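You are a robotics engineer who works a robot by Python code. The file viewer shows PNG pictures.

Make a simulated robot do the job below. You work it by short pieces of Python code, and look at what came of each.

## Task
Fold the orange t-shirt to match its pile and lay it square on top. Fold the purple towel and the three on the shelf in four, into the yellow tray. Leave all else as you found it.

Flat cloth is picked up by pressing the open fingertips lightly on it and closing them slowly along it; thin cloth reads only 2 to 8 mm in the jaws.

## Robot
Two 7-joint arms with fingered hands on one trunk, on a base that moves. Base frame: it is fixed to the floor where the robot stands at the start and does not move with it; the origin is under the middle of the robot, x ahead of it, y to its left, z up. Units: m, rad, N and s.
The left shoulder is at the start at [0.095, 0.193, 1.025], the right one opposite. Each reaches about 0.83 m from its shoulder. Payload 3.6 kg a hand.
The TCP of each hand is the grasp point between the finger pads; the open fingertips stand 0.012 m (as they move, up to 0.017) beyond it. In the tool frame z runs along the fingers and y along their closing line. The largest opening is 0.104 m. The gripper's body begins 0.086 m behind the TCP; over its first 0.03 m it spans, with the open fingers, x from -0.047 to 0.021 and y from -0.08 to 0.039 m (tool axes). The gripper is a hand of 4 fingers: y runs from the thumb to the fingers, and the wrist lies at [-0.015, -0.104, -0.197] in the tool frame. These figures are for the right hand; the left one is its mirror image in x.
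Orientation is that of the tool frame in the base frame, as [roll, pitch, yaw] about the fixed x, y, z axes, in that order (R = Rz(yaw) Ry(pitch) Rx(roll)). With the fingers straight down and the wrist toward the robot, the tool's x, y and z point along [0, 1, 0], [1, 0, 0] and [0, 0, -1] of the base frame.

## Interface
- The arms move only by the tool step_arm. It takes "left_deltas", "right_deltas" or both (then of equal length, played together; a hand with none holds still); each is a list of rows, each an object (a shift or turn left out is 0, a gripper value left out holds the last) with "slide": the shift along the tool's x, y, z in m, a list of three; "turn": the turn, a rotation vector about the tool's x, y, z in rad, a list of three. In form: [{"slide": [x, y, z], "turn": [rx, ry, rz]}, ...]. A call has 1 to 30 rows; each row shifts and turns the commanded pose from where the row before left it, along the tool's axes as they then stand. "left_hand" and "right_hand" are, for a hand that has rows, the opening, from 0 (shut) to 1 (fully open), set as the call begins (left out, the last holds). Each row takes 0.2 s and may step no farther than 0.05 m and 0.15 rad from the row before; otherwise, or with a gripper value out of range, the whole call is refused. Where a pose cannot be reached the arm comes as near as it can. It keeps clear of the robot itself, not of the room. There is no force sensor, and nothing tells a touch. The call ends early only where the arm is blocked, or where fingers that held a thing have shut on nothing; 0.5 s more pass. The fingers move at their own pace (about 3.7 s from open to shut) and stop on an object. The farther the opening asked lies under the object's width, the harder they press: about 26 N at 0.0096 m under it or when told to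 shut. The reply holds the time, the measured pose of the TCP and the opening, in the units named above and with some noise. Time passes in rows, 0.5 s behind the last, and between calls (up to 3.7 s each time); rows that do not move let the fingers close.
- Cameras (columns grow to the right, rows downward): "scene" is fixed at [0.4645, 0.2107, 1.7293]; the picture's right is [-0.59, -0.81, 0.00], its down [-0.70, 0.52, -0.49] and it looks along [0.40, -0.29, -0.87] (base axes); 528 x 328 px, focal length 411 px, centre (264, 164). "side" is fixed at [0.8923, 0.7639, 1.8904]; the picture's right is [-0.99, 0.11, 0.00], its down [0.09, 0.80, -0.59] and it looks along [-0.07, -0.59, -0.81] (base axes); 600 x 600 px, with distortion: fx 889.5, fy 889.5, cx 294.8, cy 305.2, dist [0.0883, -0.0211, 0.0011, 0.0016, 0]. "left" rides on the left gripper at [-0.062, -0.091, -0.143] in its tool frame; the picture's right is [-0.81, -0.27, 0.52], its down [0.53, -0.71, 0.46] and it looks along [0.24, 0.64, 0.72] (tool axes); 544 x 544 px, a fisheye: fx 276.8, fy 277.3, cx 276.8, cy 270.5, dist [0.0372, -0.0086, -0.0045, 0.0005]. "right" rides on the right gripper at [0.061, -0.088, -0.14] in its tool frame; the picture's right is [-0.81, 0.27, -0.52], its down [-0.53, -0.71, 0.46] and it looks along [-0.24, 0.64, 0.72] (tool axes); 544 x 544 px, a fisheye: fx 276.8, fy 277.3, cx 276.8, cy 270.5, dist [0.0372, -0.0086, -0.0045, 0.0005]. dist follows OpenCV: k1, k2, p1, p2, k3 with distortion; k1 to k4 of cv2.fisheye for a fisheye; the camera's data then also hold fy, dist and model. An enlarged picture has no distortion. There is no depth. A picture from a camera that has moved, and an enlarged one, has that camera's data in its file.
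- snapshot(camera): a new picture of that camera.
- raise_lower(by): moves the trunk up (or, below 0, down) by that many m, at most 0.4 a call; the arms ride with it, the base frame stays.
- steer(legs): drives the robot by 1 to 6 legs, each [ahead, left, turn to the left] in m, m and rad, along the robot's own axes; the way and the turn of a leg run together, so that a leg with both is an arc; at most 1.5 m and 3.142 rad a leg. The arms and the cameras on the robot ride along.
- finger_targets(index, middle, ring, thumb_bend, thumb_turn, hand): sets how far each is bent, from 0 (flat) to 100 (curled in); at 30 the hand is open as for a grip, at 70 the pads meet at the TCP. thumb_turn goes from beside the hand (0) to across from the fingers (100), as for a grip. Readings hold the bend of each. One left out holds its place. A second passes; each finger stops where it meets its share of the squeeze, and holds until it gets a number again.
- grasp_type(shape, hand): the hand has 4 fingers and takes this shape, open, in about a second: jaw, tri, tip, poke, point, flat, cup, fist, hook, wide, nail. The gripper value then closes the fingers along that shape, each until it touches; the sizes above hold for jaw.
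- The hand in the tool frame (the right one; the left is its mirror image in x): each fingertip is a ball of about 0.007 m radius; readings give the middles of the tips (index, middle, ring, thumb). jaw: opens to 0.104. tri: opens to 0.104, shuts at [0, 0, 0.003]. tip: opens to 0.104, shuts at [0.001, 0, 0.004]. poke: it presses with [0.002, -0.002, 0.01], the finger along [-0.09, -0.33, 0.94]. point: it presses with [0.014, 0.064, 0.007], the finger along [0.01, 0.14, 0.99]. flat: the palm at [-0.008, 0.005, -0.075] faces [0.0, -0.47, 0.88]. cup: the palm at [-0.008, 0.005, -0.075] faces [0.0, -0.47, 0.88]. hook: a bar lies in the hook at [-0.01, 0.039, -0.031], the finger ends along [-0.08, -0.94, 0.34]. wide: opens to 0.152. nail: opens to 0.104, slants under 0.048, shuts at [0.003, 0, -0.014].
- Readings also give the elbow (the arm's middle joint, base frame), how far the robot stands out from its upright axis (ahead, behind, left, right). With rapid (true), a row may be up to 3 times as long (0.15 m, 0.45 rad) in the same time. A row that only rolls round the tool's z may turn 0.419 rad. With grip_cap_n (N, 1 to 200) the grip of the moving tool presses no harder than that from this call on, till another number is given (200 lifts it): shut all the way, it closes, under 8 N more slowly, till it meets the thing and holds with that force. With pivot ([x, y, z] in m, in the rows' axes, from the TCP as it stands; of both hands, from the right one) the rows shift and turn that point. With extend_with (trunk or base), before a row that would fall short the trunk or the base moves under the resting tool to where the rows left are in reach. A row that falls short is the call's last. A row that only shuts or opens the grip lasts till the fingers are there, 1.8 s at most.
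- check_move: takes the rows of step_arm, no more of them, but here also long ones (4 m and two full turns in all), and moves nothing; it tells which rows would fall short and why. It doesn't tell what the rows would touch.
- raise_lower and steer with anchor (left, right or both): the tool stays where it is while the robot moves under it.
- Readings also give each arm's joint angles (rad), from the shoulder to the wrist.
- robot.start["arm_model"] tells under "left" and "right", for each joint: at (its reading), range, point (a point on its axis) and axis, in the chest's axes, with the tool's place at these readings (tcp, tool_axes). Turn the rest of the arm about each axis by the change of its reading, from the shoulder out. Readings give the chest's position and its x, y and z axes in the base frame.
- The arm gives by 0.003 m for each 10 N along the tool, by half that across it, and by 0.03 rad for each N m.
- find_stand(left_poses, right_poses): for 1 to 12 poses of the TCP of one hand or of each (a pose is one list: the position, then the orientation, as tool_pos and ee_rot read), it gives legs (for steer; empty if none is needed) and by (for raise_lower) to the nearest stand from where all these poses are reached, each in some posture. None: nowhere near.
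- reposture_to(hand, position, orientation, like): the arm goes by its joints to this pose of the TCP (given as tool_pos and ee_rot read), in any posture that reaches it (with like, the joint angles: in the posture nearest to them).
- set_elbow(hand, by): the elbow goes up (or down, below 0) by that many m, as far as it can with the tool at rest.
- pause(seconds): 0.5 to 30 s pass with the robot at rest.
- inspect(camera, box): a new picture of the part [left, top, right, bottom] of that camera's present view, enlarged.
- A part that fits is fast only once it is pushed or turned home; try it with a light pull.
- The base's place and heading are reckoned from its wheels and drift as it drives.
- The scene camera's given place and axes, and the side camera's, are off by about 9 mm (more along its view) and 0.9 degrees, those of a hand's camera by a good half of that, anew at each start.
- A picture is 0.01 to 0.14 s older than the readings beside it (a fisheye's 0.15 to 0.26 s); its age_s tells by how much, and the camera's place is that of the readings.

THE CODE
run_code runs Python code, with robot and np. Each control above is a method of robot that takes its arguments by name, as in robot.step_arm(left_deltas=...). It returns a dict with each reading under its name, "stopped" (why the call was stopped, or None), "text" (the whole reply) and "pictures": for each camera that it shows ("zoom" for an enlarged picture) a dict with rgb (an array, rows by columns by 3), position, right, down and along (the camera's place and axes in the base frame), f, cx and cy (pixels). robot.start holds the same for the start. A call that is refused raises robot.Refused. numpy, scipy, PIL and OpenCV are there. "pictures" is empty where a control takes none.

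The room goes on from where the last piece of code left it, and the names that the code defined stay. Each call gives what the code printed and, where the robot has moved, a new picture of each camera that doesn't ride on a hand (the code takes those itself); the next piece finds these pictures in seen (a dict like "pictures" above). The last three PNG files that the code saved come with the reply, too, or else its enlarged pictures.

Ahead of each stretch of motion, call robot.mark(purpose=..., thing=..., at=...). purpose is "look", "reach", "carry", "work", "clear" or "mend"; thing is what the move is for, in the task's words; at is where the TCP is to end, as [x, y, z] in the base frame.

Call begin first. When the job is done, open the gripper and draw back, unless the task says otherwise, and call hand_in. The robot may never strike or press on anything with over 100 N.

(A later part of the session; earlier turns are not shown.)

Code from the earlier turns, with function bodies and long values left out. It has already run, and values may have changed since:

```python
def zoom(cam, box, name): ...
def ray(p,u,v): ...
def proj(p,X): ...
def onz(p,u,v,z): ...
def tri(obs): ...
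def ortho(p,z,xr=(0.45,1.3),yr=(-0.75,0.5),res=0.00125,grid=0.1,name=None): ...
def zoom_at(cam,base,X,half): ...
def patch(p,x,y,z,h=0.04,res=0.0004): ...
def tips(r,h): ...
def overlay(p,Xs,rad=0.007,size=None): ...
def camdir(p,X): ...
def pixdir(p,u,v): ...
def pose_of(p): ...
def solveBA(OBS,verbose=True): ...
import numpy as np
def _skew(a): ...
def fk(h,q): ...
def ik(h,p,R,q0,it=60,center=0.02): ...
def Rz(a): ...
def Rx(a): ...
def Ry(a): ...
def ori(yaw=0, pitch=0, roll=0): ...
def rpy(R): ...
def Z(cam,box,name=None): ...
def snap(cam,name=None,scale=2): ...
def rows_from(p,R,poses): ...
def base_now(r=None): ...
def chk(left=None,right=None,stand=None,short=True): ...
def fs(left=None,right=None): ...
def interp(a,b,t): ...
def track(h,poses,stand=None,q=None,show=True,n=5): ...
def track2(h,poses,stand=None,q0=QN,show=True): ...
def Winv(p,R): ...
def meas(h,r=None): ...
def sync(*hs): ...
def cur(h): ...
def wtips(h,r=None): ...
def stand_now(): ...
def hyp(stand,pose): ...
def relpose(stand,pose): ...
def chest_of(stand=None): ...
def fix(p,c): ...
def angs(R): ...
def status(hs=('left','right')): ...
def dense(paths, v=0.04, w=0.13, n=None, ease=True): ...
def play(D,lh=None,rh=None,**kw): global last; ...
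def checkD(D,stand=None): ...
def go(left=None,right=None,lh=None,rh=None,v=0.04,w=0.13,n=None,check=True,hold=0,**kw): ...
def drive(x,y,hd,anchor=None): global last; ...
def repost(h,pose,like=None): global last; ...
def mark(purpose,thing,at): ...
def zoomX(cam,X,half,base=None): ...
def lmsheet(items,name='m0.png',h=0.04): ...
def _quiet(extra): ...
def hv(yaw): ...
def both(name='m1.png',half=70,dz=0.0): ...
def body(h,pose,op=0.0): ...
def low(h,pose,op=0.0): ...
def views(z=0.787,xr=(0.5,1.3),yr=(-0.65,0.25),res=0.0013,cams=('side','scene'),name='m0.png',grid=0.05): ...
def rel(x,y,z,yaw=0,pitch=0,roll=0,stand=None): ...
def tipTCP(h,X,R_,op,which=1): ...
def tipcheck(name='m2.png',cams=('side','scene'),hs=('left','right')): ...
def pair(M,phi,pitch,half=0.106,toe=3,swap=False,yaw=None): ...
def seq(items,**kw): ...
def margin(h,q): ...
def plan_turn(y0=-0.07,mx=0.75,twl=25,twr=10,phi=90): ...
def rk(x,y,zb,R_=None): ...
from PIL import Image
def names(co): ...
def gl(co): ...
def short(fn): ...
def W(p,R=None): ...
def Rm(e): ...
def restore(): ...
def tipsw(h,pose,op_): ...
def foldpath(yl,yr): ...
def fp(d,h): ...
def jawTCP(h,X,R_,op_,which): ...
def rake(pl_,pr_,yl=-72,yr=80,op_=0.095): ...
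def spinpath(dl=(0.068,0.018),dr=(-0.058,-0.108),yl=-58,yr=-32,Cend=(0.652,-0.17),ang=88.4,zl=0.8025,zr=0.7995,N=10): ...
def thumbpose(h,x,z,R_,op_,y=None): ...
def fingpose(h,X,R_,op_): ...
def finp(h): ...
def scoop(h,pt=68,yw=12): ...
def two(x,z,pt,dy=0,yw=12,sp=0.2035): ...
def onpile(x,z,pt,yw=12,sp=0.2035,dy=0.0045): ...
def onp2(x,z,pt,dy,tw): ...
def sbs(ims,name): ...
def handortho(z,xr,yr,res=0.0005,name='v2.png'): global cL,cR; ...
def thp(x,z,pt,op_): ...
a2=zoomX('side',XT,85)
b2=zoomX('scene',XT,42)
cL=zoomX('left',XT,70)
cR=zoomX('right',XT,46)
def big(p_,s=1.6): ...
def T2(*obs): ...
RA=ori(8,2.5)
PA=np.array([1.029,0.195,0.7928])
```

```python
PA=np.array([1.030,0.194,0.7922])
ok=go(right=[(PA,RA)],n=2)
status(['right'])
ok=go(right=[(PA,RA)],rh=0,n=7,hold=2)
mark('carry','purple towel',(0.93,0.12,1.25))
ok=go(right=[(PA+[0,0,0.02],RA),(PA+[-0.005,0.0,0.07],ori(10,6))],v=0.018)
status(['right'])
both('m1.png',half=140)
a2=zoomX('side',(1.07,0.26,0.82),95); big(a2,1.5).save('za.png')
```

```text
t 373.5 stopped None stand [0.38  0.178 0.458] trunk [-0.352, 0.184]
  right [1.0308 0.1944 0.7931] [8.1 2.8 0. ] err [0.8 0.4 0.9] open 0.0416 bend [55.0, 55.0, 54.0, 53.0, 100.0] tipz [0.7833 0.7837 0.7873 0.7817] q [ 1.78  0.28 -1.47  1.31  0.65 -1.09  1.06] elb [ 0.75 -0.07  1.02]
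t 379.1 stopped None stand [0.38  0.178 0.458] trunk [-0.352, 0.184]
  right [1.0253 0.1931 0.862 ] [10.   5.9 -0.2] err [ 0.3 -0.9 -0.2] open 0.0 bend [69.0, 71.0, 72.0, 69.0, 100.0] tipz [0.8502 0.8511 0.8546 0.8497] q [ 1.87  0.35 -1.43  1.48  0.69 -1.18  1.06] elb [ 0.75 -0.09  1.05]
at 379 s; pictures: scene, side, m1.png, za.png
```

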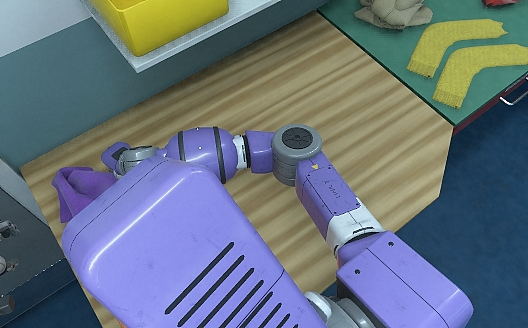

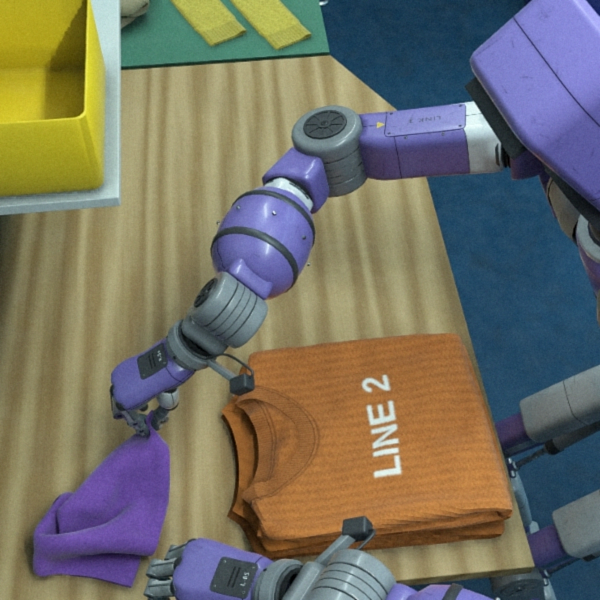

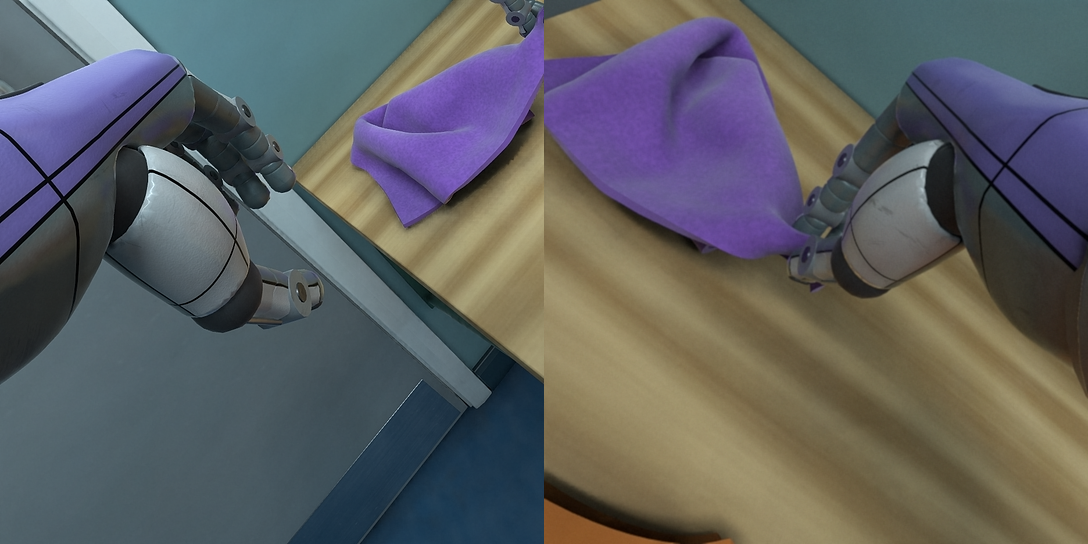

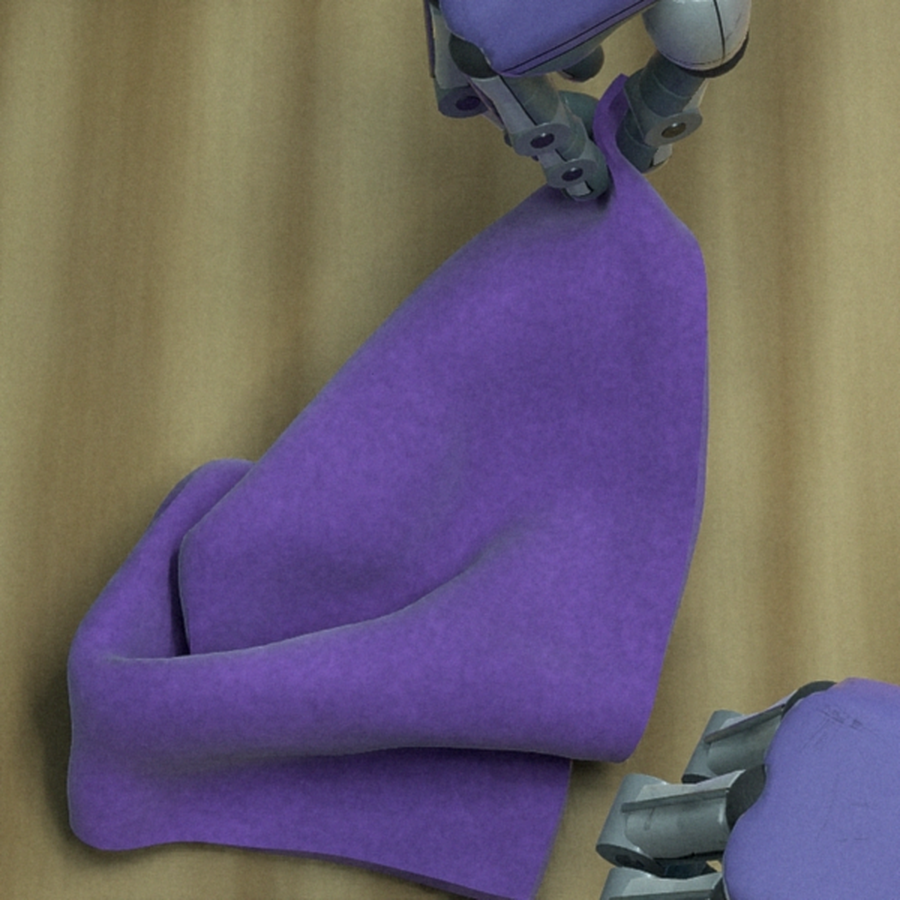

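```python
ok=go(right=[((1.015,0.185,0.92),ori(12,12)),((1.005,0.175,0.965),ori(14,18))],v=0.022)
status(['right'])
both('m1.png',half=170)
a2=zoomX('side',(1.07,0.27,0.84),110); big(a2,1.5).save('za.png')
```

```text
t 380.9 stopped None stand [0.38  0.178 0.458] trunk [-0.352, 0.184]
  right [1.0056 0.1747 0.9655] [13.9 18.  -0.2] err [ 0.6 -0.3  0.5] open 0.0 bend [69.0, 71.0, 72.0, 69.0, 100.0] tipz [0.956  0.9564 0.9581 0.951 ] q [ 1.98  0.52 -1.38  1.81  0.63 -1.23  1.12] elb [ 0.74 -0.14  1.08]
at 381 s; pictures: scene, side, m1.png, za.png
```

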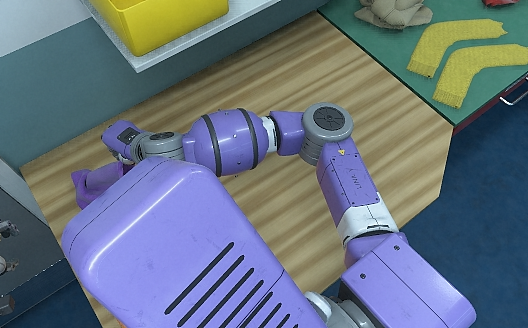

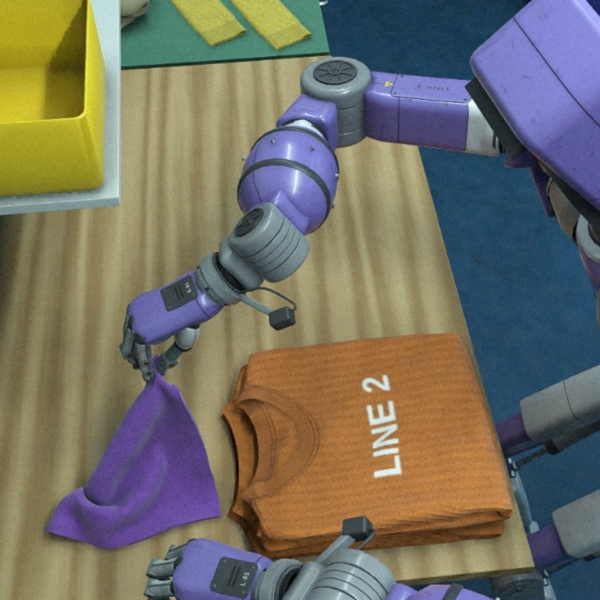

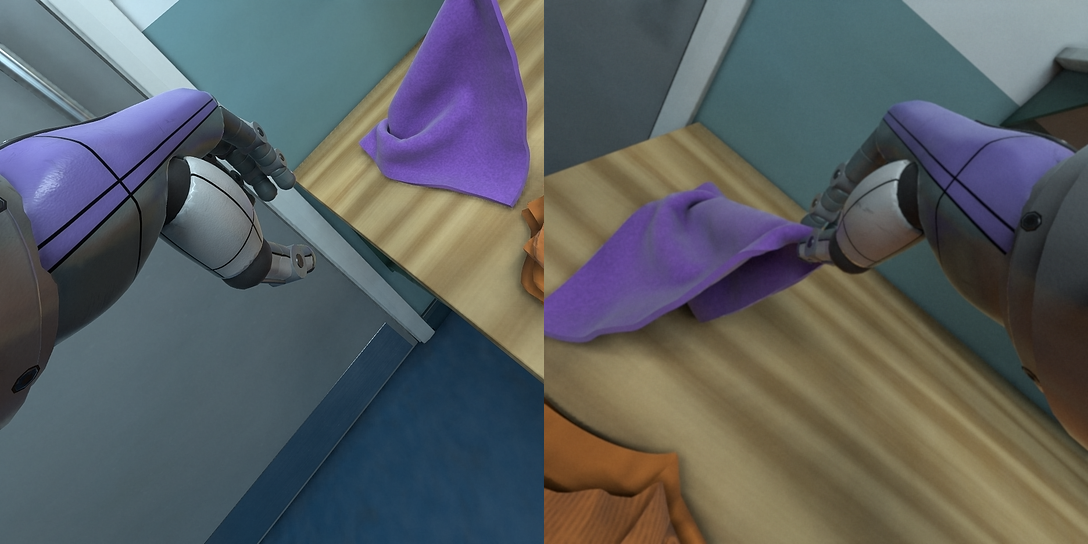

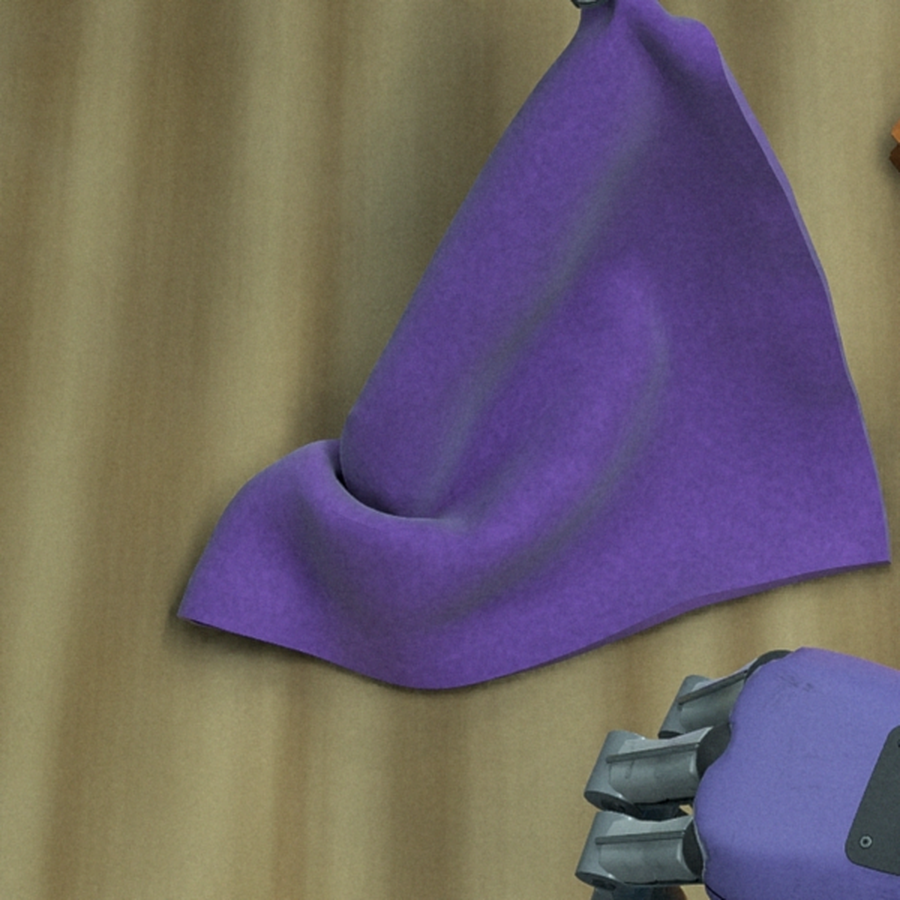

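```python
ok=go(right=[((1.01,0.175,1.07),ori(14,25)),((1.00,0.165,1.18),ori(14,30)),((0.96,0.14,1.245),ori(14,35)),((0.88,0.10,1.25),ori(14,35))],
      left=[((0.94,0.44,0.97),ori(-25,20)),((0.92,0.43,0.99),ori(-28,25)),((0.90,0.42,1.0),ori(-30,28)),((0.88,0.42,1.01),ori(-32,30))],v=0.03)
status()
if ok:
    drive(0.25,-0.16,0)
status()
both('m1.png',half=260)
```

```text
t 384.6 stopped None stand [0.38  0.178 0.458] trunk [-0.352, 0.184]
  left [0.8807 0.4204 1.0097] [-32.   29.9   0.1] err [ 0.7  0.4 -0.3] open 0.0394 bend [54.0, 54.0, 55.0, 56.0, 100.0] tipz [1.0126 1.0138 1.0169 0.986 ] q [ 2.21  1.58 -1.63  2.24  1.38 -0.44  0.23] elb [0.48 0.68 1.12]
  right [0.8808 0.0999 1.2498] [13.9 34.9 -0. ] err [ 0.8 -0.1 -0.2] open 0.0 bend [68.0, 71.0, 72.0, 69.0, 100.0] tipz [1.2424 1.2415 1.2423 1.2342] q [ 2.42  0.78 -1.    2.17  1.04 -1.56  1.07] elb [ 0.68 -0.21  1.21]
t 388.3 stopped None stand [ 0.247 -0.157 -0.115] trunk [-0.352, 0.184]
  left [0.7525 0.0805 1.0094] [-32.5  29.9   0.1] err [0. 0. 0.] open 0.0394 bend [54.0, 54.0, 55.0, 56.0, 100.0] tipz [1.0123 1.0135 1.0166 0.9857] q [ 2.21  1.58 -1.63  2.24  1.38 -0.44  0.23] elb [0.36 0.35 1.12]
  right [ 0.7501 -0.2397  1.2496] [13.4 34.8 -0. ] err [0. 0. 0.] open 0.0 bend [68.0, 71.0, 72.0, 69.0, 100.0] tipz [1.2422 1.2413 1.2421 1.234 ] q [ 2.42  0.78 -1.    2.17  1.04 -1.56  1.07] elb [ 0.55 -0.55  1.21]
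at 389 s; pictures: scene, side, m1.png
```

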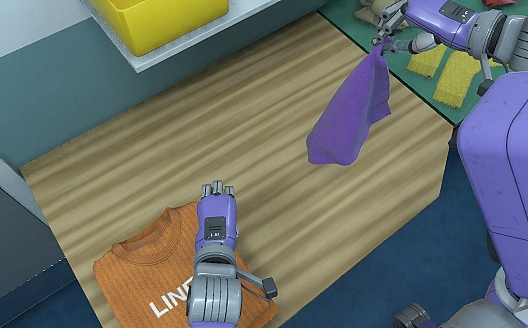

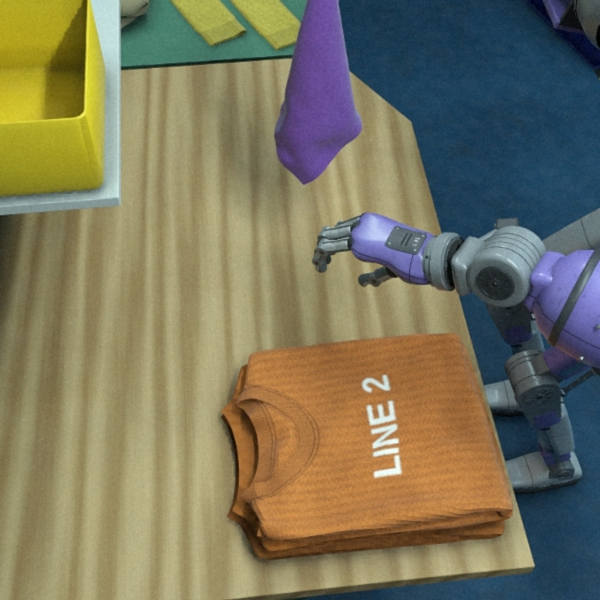

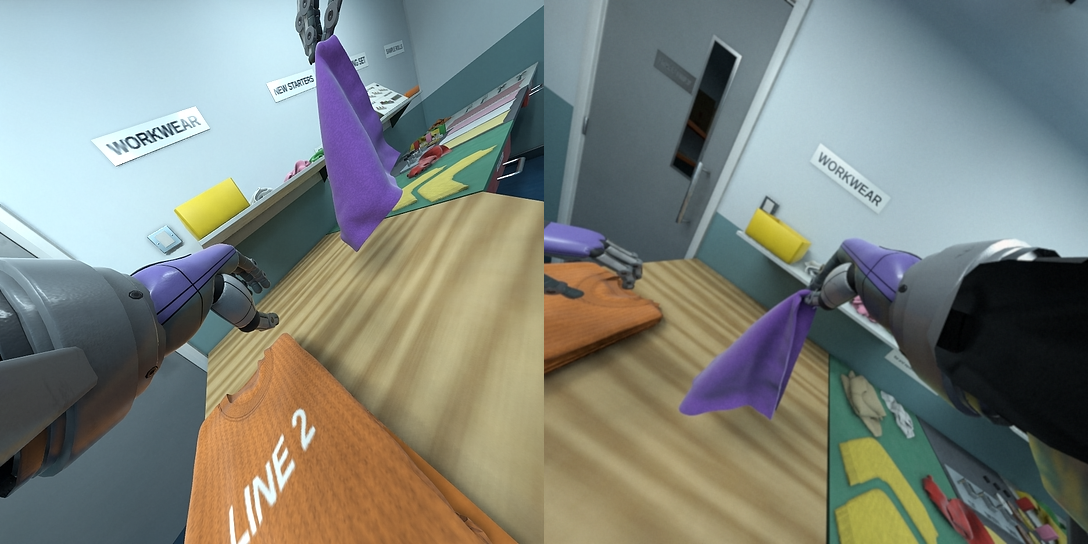

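```python
def quad(X,hs=(100,70,100,100),name='za.png',s=1.4):
    global a2,b2,cL,cR
    a2=zoomX('side',X,hs[0]); b2=zoomX('scene',X,hs[1]); cL=zoomX('left',X,hs[2]); cR=zoomX('right',X,hs[3])
    im=Image.new('RGB',(1200,1144)); im.paste(Image.fromarray(a2['rgb']),(0,0)); im.paste(Image.fromarray(b2['rgb']),(600,0)); im.paste(Image.fromarray(cL['rgb']),(0,600)); im.paste(Image.fromarray(cR['rgb']),(600,600))
    im=im.resize((int(1200*s),int(1144*s)),Image.LANCZOS); im.save(name)
    global QS; QS=s
def Q(*pts):
    obs=[]
    for u,v in pts:
        u/=QS; v/=QS
        if v<600: obs.append((a2,u,v) if u<600 else (b2,u-600,v))
        else: obs.append((cL,u,v-600) if u<600 else (cR,u-600,v-600))
    return T2(*obs)
quad((0.76,-0.24,1.03),(95,75,110,90))
```

```text
at 393 s; pictures: za.png
```

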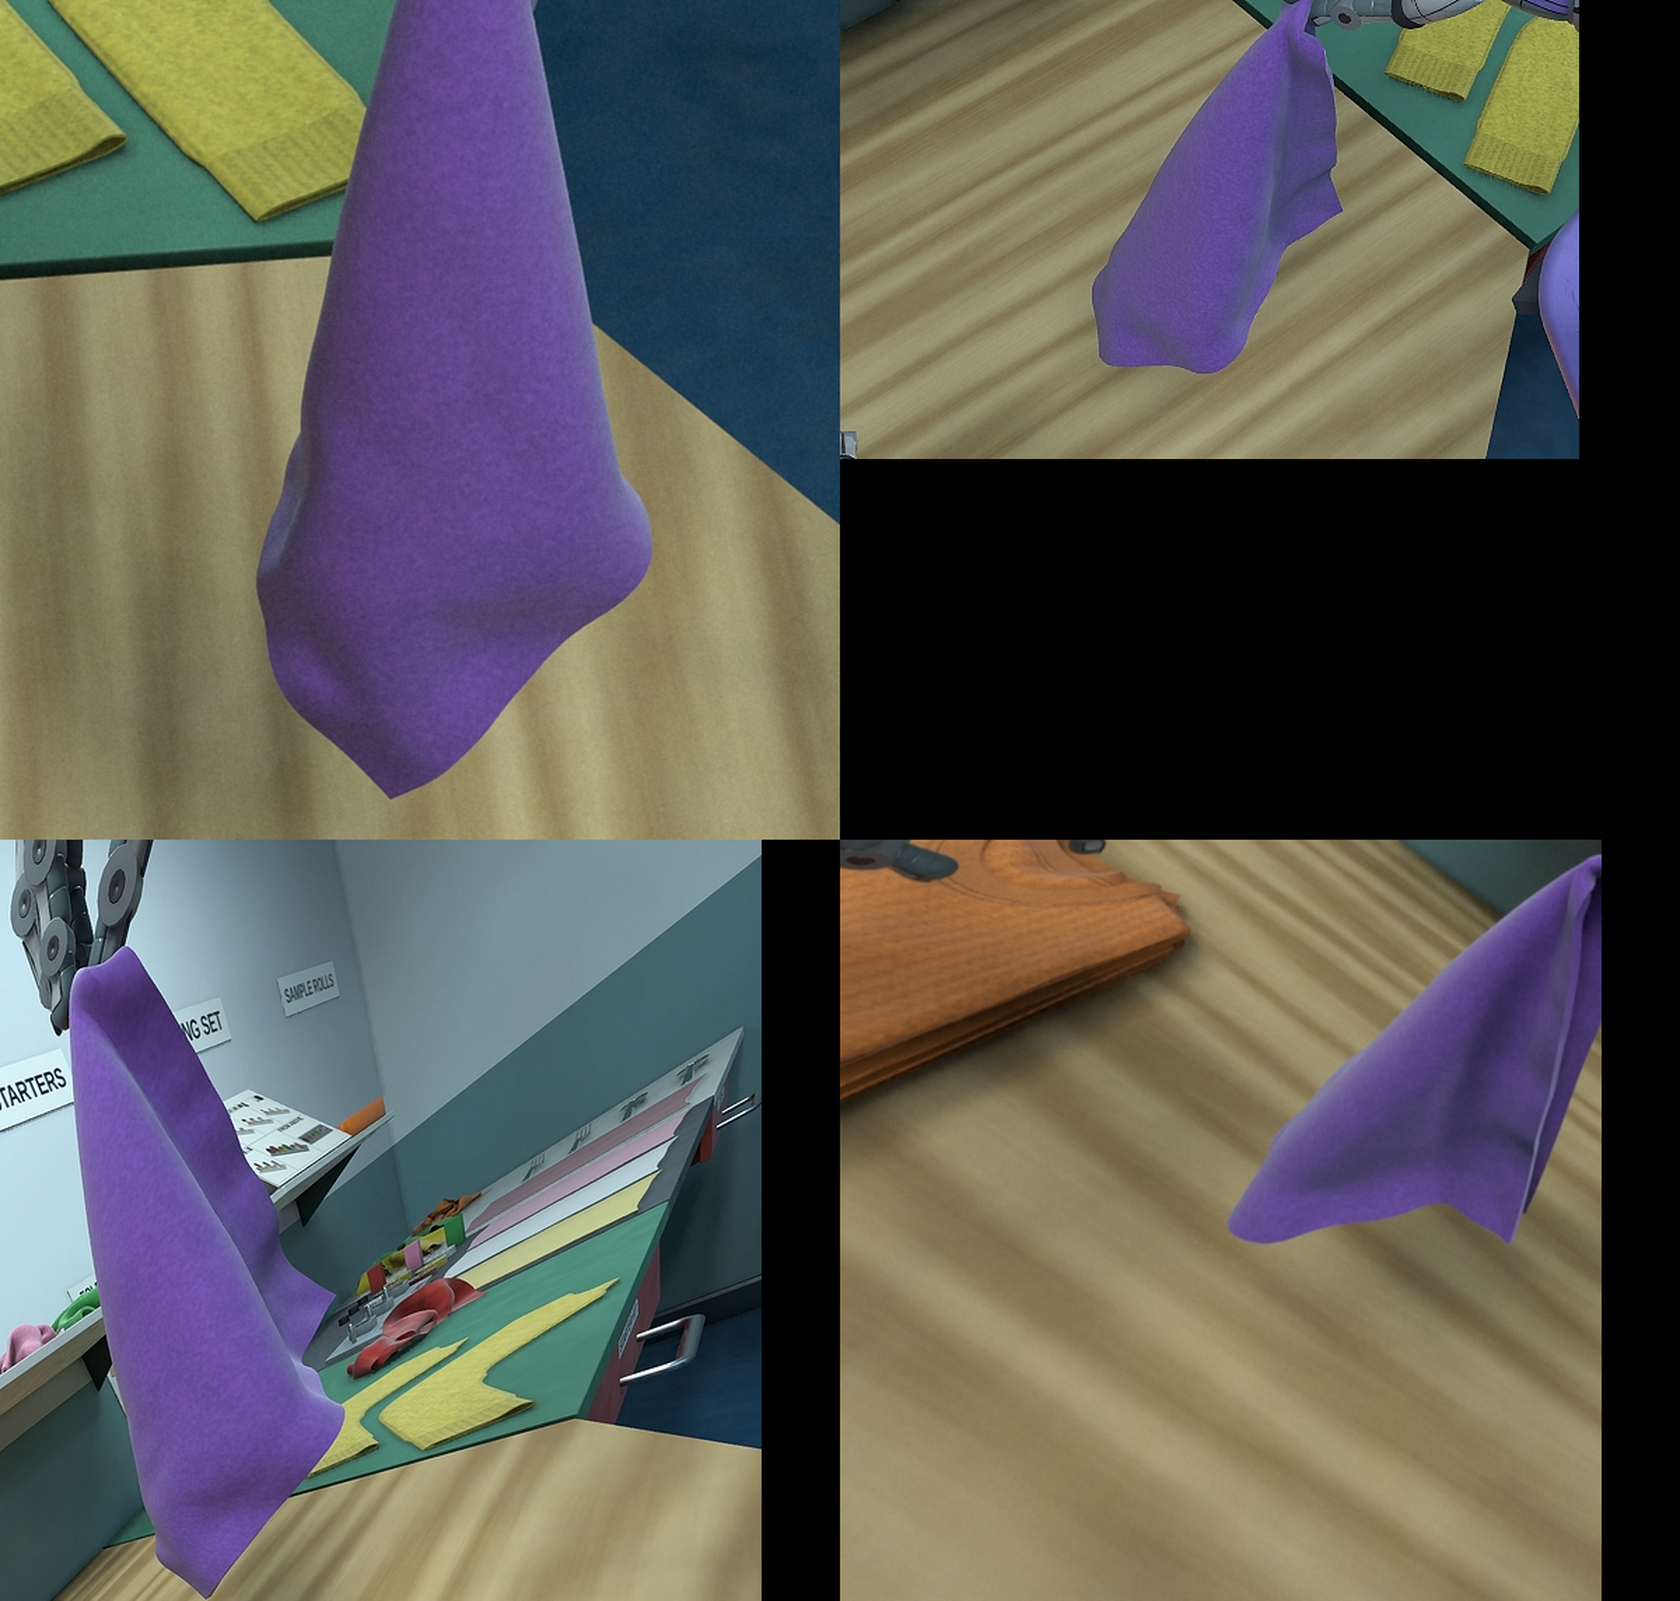

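```python
print('B',Q((1342,210),(336,1297),(1510,1242))); print('C',Q((391,798),(207,1598)))
def frame(zdir,ydir):
    z=np.array(zdir,float); z/=np.linalg.norm(z); y=np.array(ydir,float); y-=z*(y@z); y/=np.linalg.norm(y)
    return np.stack([np.cross(y,z),y,z],1)
def shake(h,hd,down=10):
    z=np.array([np.cos(np.radians(hd))*np.cos(np.radians(down)),np.sin(np.radians(hd))*np.cos(np.radians(down)),-np.sin(np.radians(down))])
    s=1 if h=='left' else -1
    return frame(z,[-s*np.sin(np.radians(hd)),s*np.cos(np.radians(hd)),0])
print(np.round(shake('left',0,0),2))
for yw in (-15,-25,-40):
    print(yw,chk(right=[((0.78,-0.23,1.24),ori(0,52)),((0.82,-0.22,1.21),ori(yw,68))])[:200])
for hd in (-15,-30,-45):
    print(hd,chk(left=[((0.72,0.0,1.0),shake('left',hd-10,35)),((0.70,-0.15,0.98),shake('left',hd,20)),((0.76,-0.19,0.97),shake('left',hd,20))],right=[((0.78,-0.23,1.24),ori(0,52)),((0.82,-0.22,1.21),ori(-25,68)),((0.82,-0.22,1.21),ori(-25,68))])[:260])
```

```text
B (array([ 0.7161, -0.3125,  1.0401]), np.float64(0.0021))
C (array([ 0.7769, -0.1705,  0.9084]), np.float64(0.0005))
[[-0. -0.  1.]
 [ 0.  1.  0.]
 [-1.  0. -0.]]
-15 every row is in reach
-25 every row is in reach
-40 every row is in reach
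-15 left hand would fall short: row 1, 2, 3 (row 1: joint 4 at its end (1 is at the shoulder); short by 0.056 m and 1.065 rad; another posture of the arm reaches the last pose)
-30 left hand would fall short: row 1, 2, 3 (row 1: joint 4 at its end (1 is at the shoulder); short by 0.046 m and 0.803 rad; another posture of the arm reaches the last pose)
-45 left hand would fall short: row 1, 2, 3 (row 1: joint 4 at its end (1 is at the shoulder); short by 0.027 m and 0.419 rad; another posture of the arm reaches the last pose)
at 394 s; pictures: scene, side
```

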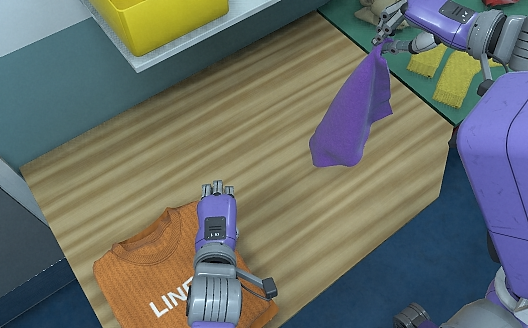

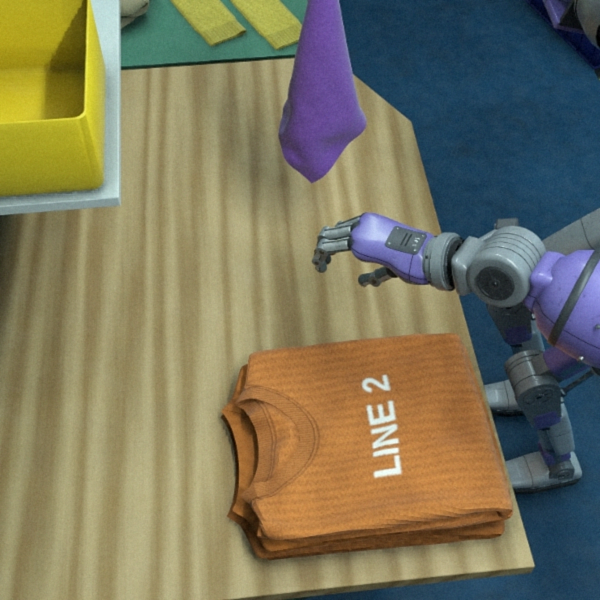

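```python
mark('work','purple towel',(0.89,-0.24,1.20))
ok=go(right=[((0.81,-0.24,1.235),ori(-3,52)),((0.89,-0.24,1.20),ori(-30,70))],v=0.02,w=0.08,hold=4)
status(['right'])
quad((0.88,-0.22,1.02),(105,80,110,110))
```

```text
t 397.2 stopped None stand [ 0.247 -0.157 -0.115] trunk [-0.352, 0.184]
  right [ 0.8891 -0.2407  1.2001] [-29.5  70.   -0.2] err [-0.9 -0.7  0.1] open 0.0 bend [68.0, 71.0, 72.0, 69.0, 100.0] tipz [1.1964 1.1942 1.1929 1.183 ] q [ 2.3   0.34 -1.61  1.79 -0.15 -1.95  1.47] elb [ 0.63 -0.43  1.17]
at 398 s; pictures: scene, side, za.png
```

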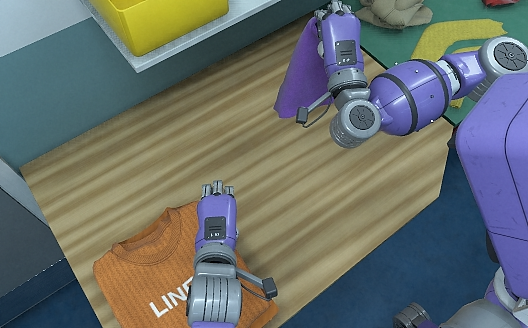

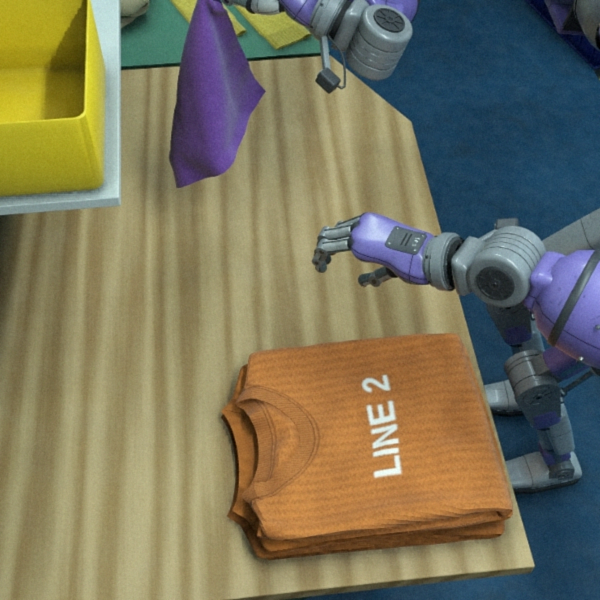

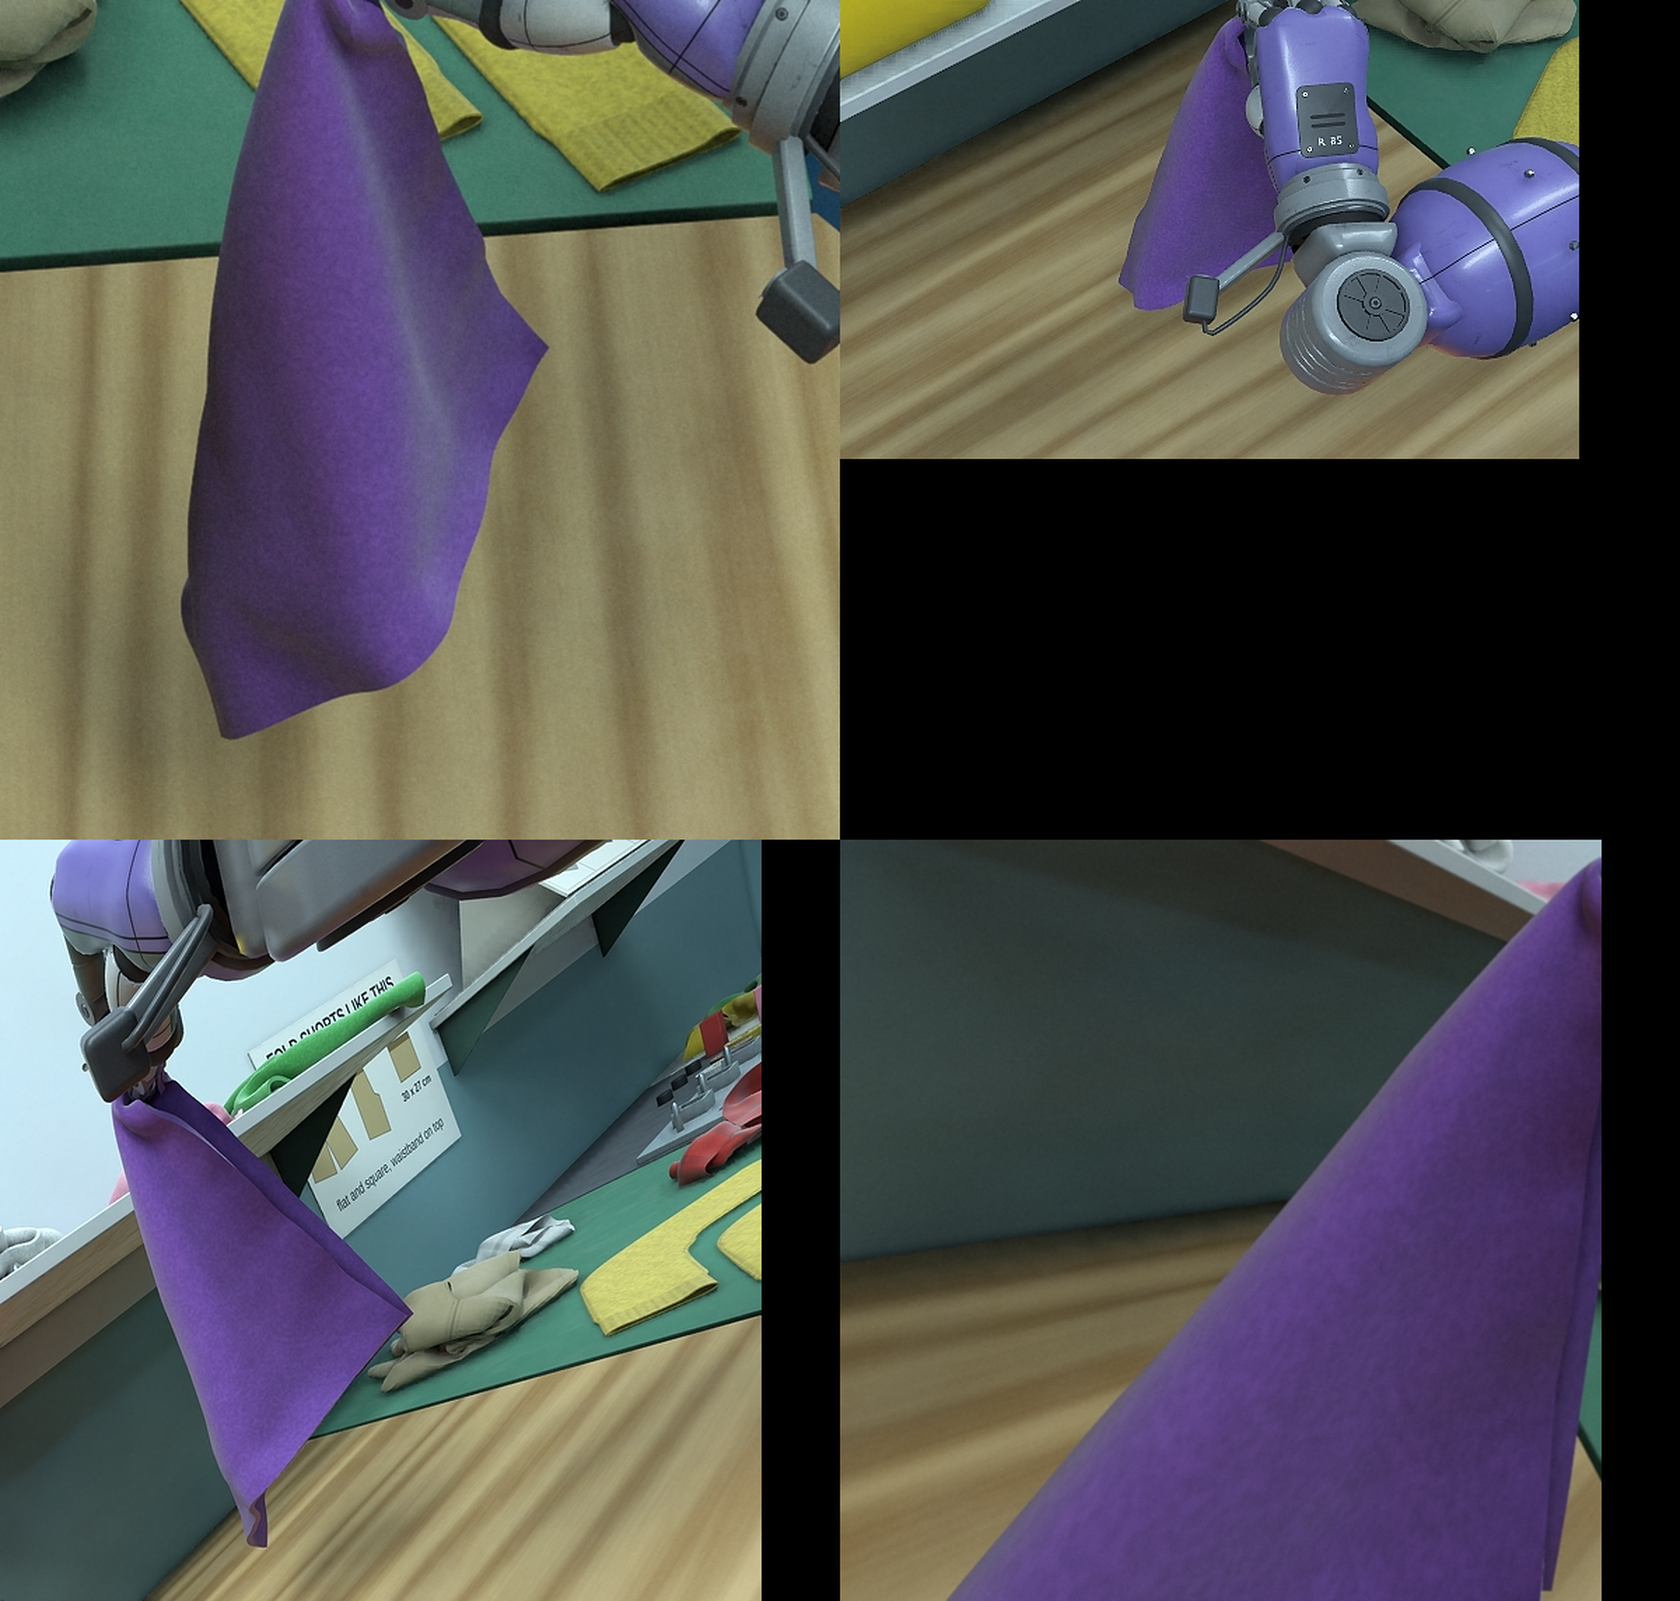

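```python
print('B',Q((548,347),(412,1314)))
cR=zoomX('right',(0.84,-0.275,1.07),110); cL=zoomX('left',(0.85,-0.27,1.09),62)
sbs([big(cL,1.7),big(cR,1.7)],'zb.png')
```

```text
B (array([ 0.8313, -0.2896,  0.987 ]), np.float64(0.0022))
at 402 s; pictures: zb.png
```

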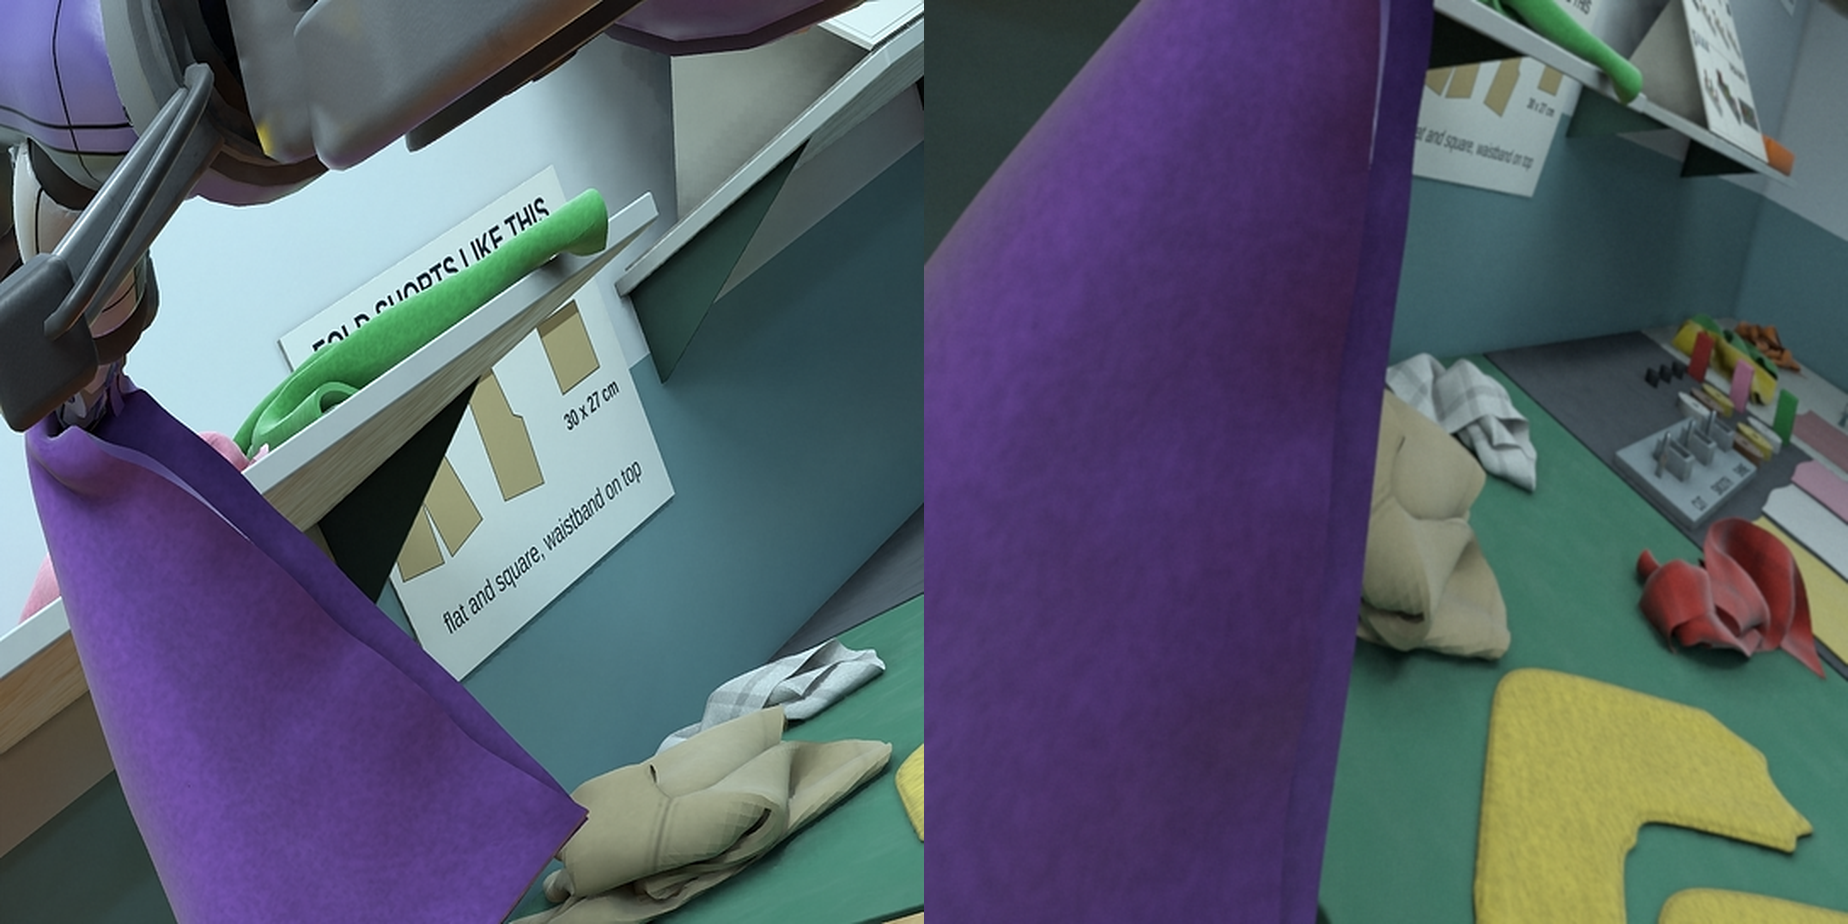

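```python
def eframe(phi,e,side=1,sym=45):
    h_=np.array([np.cos(np.radians(phi)),np.sin(np.radians(phi)),0]); w_=np.array([-h_[1],h_[0],0]); z_=np.array([0,0,1.])
    d_=np.cos(np.radians(e))*h_-np.sin(np.radians(e))*z_; n_=np.sin(np.radians(e))*h_+np.cos(np.radians(e))*z_
    return frame(np.cos(np.radians(sym))*d_-side*np.sin(np.radians(sym))*w_,n_)
print(angs(eframe(45,14)),angs(eframe(45,55)),angs(eframe(45,90)),angs(eframe(45,110,1,30)))
hd=np.array([0.7071,0.7071,0]); S0=np.array([0.725,-0.36,0])
def layp(s,z,e,sym=45,phi=45): return (S0+hd*s+[0,0,z],eframe(phi,e,1,sym))
pathA=[((0.81,-0.30,1.18),eframe(35,35)),layp(0,1.15,55)]
pathB=[layp(0.02,1.105,60),layp(0.09,1.035,70),layp(0.17,0.96,82,40),layp(0.25,0.89,95,35),layp(0.315,0.835,105,30),layp(0.335,0.812,110,25)]
print(chk(right=pathA+pathB)[:400])
print(pathB[-1][0],low('right',pathB[-1],0.03))
```

```text
[ 45.  76. -45.] [ 45.  35. -45.] [ 45.  -0. -45.] [ 45. -20. -30.]
right hand would fall short: row 2, 3, 4, 8 (row 2: joint 4 at its end (1 is at the shoulder); short by 0.07 m and 0.244 rad; the last pose is in reach with the trunk moved by -0.1 m)
[ 0.9618785 -0.1231215  0.812    ] {'cam': 0.917, 'wrist': 0.971, 'thumbbase': 0.871, 'thumb': 0.81, 'index': 0.792, 'ring': 0.809, 'knuckle': 0.845, 'knuckle2': 0.863}
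at 404 s; pictures: scene, side
```

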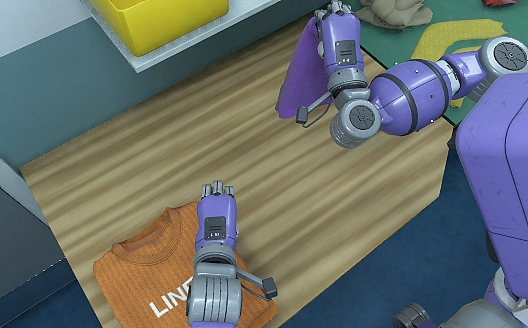

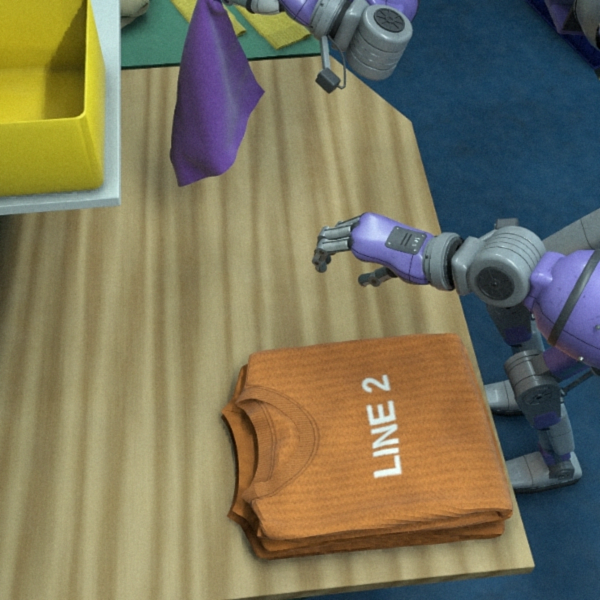

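```python
PH=62; hd=np.array([np.cos(np.radians(PH)),np.sin(np.radians(PH)),0]); S0=np.array([0.77,-0.43,0])
def lp(s,z,R_): return (S0+hd*s+[0,0,z],R_)
pathA=[((0.83,-0.34,1.18),ori(-8,52)),lp(0,1.15,ori(12,35,-4))]
pathB=[lp(0.02,1.105,ori(18,32,-8)),lp(0.09,1.035,ori(30,24,-16)),lp(0.17,0.96,ori(42,14,-22)),lp(0.25,0.89,ori(52,2,-25)),lp(0.315,0.835,ori(58,-10,-24)),lp(0.335,0.812,ori(60,-14,-22))]
for q_ in pathA+pathB:
    d_=(q_[1][:,0]+q_[1][:,2])/2**.5; print(np.round(q_[0],3),'d heading',round(np.degrees(np.arctan2(d_[1],d_[0]))),'down',round(np.degrees(np.arcsin(-d_[2]))))
print(chk(right=pathA+pathB)[:400])
```

```text
[ 0.83 -0.34  1.18] d heading 44 down 26
[ 0.77 -0.43  1.15] d heading 69 down 38
[ 0.779 -0.412  1.105] d heading 73 down 43
[ 0.812 -0.351  1.035] d heading 84 down 53
[ 0.85 -0.28  0.96] d heading 102 down 63
[ 0.887 -0.209  0.89 ] d heading 137 down 70
[ 0.918 -0.152  0.835] d heading 172 down 67
[ 0.927 -0.134  0.812] d heading 180 down 63
every row is in reach
at 404 s; pictures: scene, side
```

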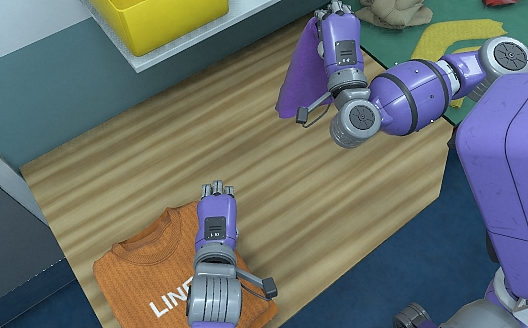

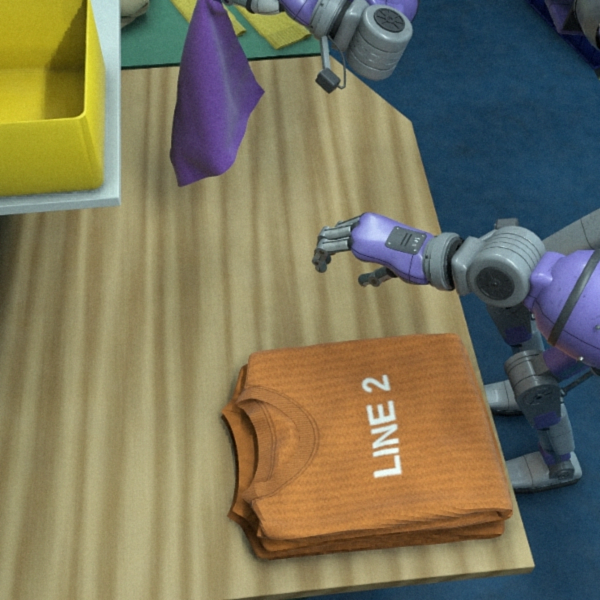

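```python
mark('work','purple towel',(0.927,-0.134,0.812))
ok=go(right=[((0.83,-0.34,1.18),ori(-8,52)),lp(0,1.15,ori(12,35,-8))],v=0.024,w=0.08,hold=3)
ok=go(right=[lp(0.015,1.11,ori(14,33,-12)),lp(0.085,1.04,ori(22,30,-20)),lp(0.16,0.965,ori(32,24,-27))],v=0.018)
status(['right'])
quad((0.81,-0.35,0.85),(130,85,110,150))
```

```text
t 410.9 stopped None stand [ 0.247 -0.157 -0.115] trunk [-0.352, 0.184]
  right [ 0.8448 -0.2896  0.9646] [ 31.9  24.1 -26.9] err [-0.3 -0.9 -0.4] open 0.0 bend [68.0, 71.0, 72.0, 69.0, 100.0] tipz [0.9528 0.9618 0.9689 0.9499] q [ 2.03  0.91 -1.58  2.15  0.36 -1.12  0.93] elb [ 0.54 -0.58  1.1 ]
at 411 s; pictures: scene, side, za.png
```

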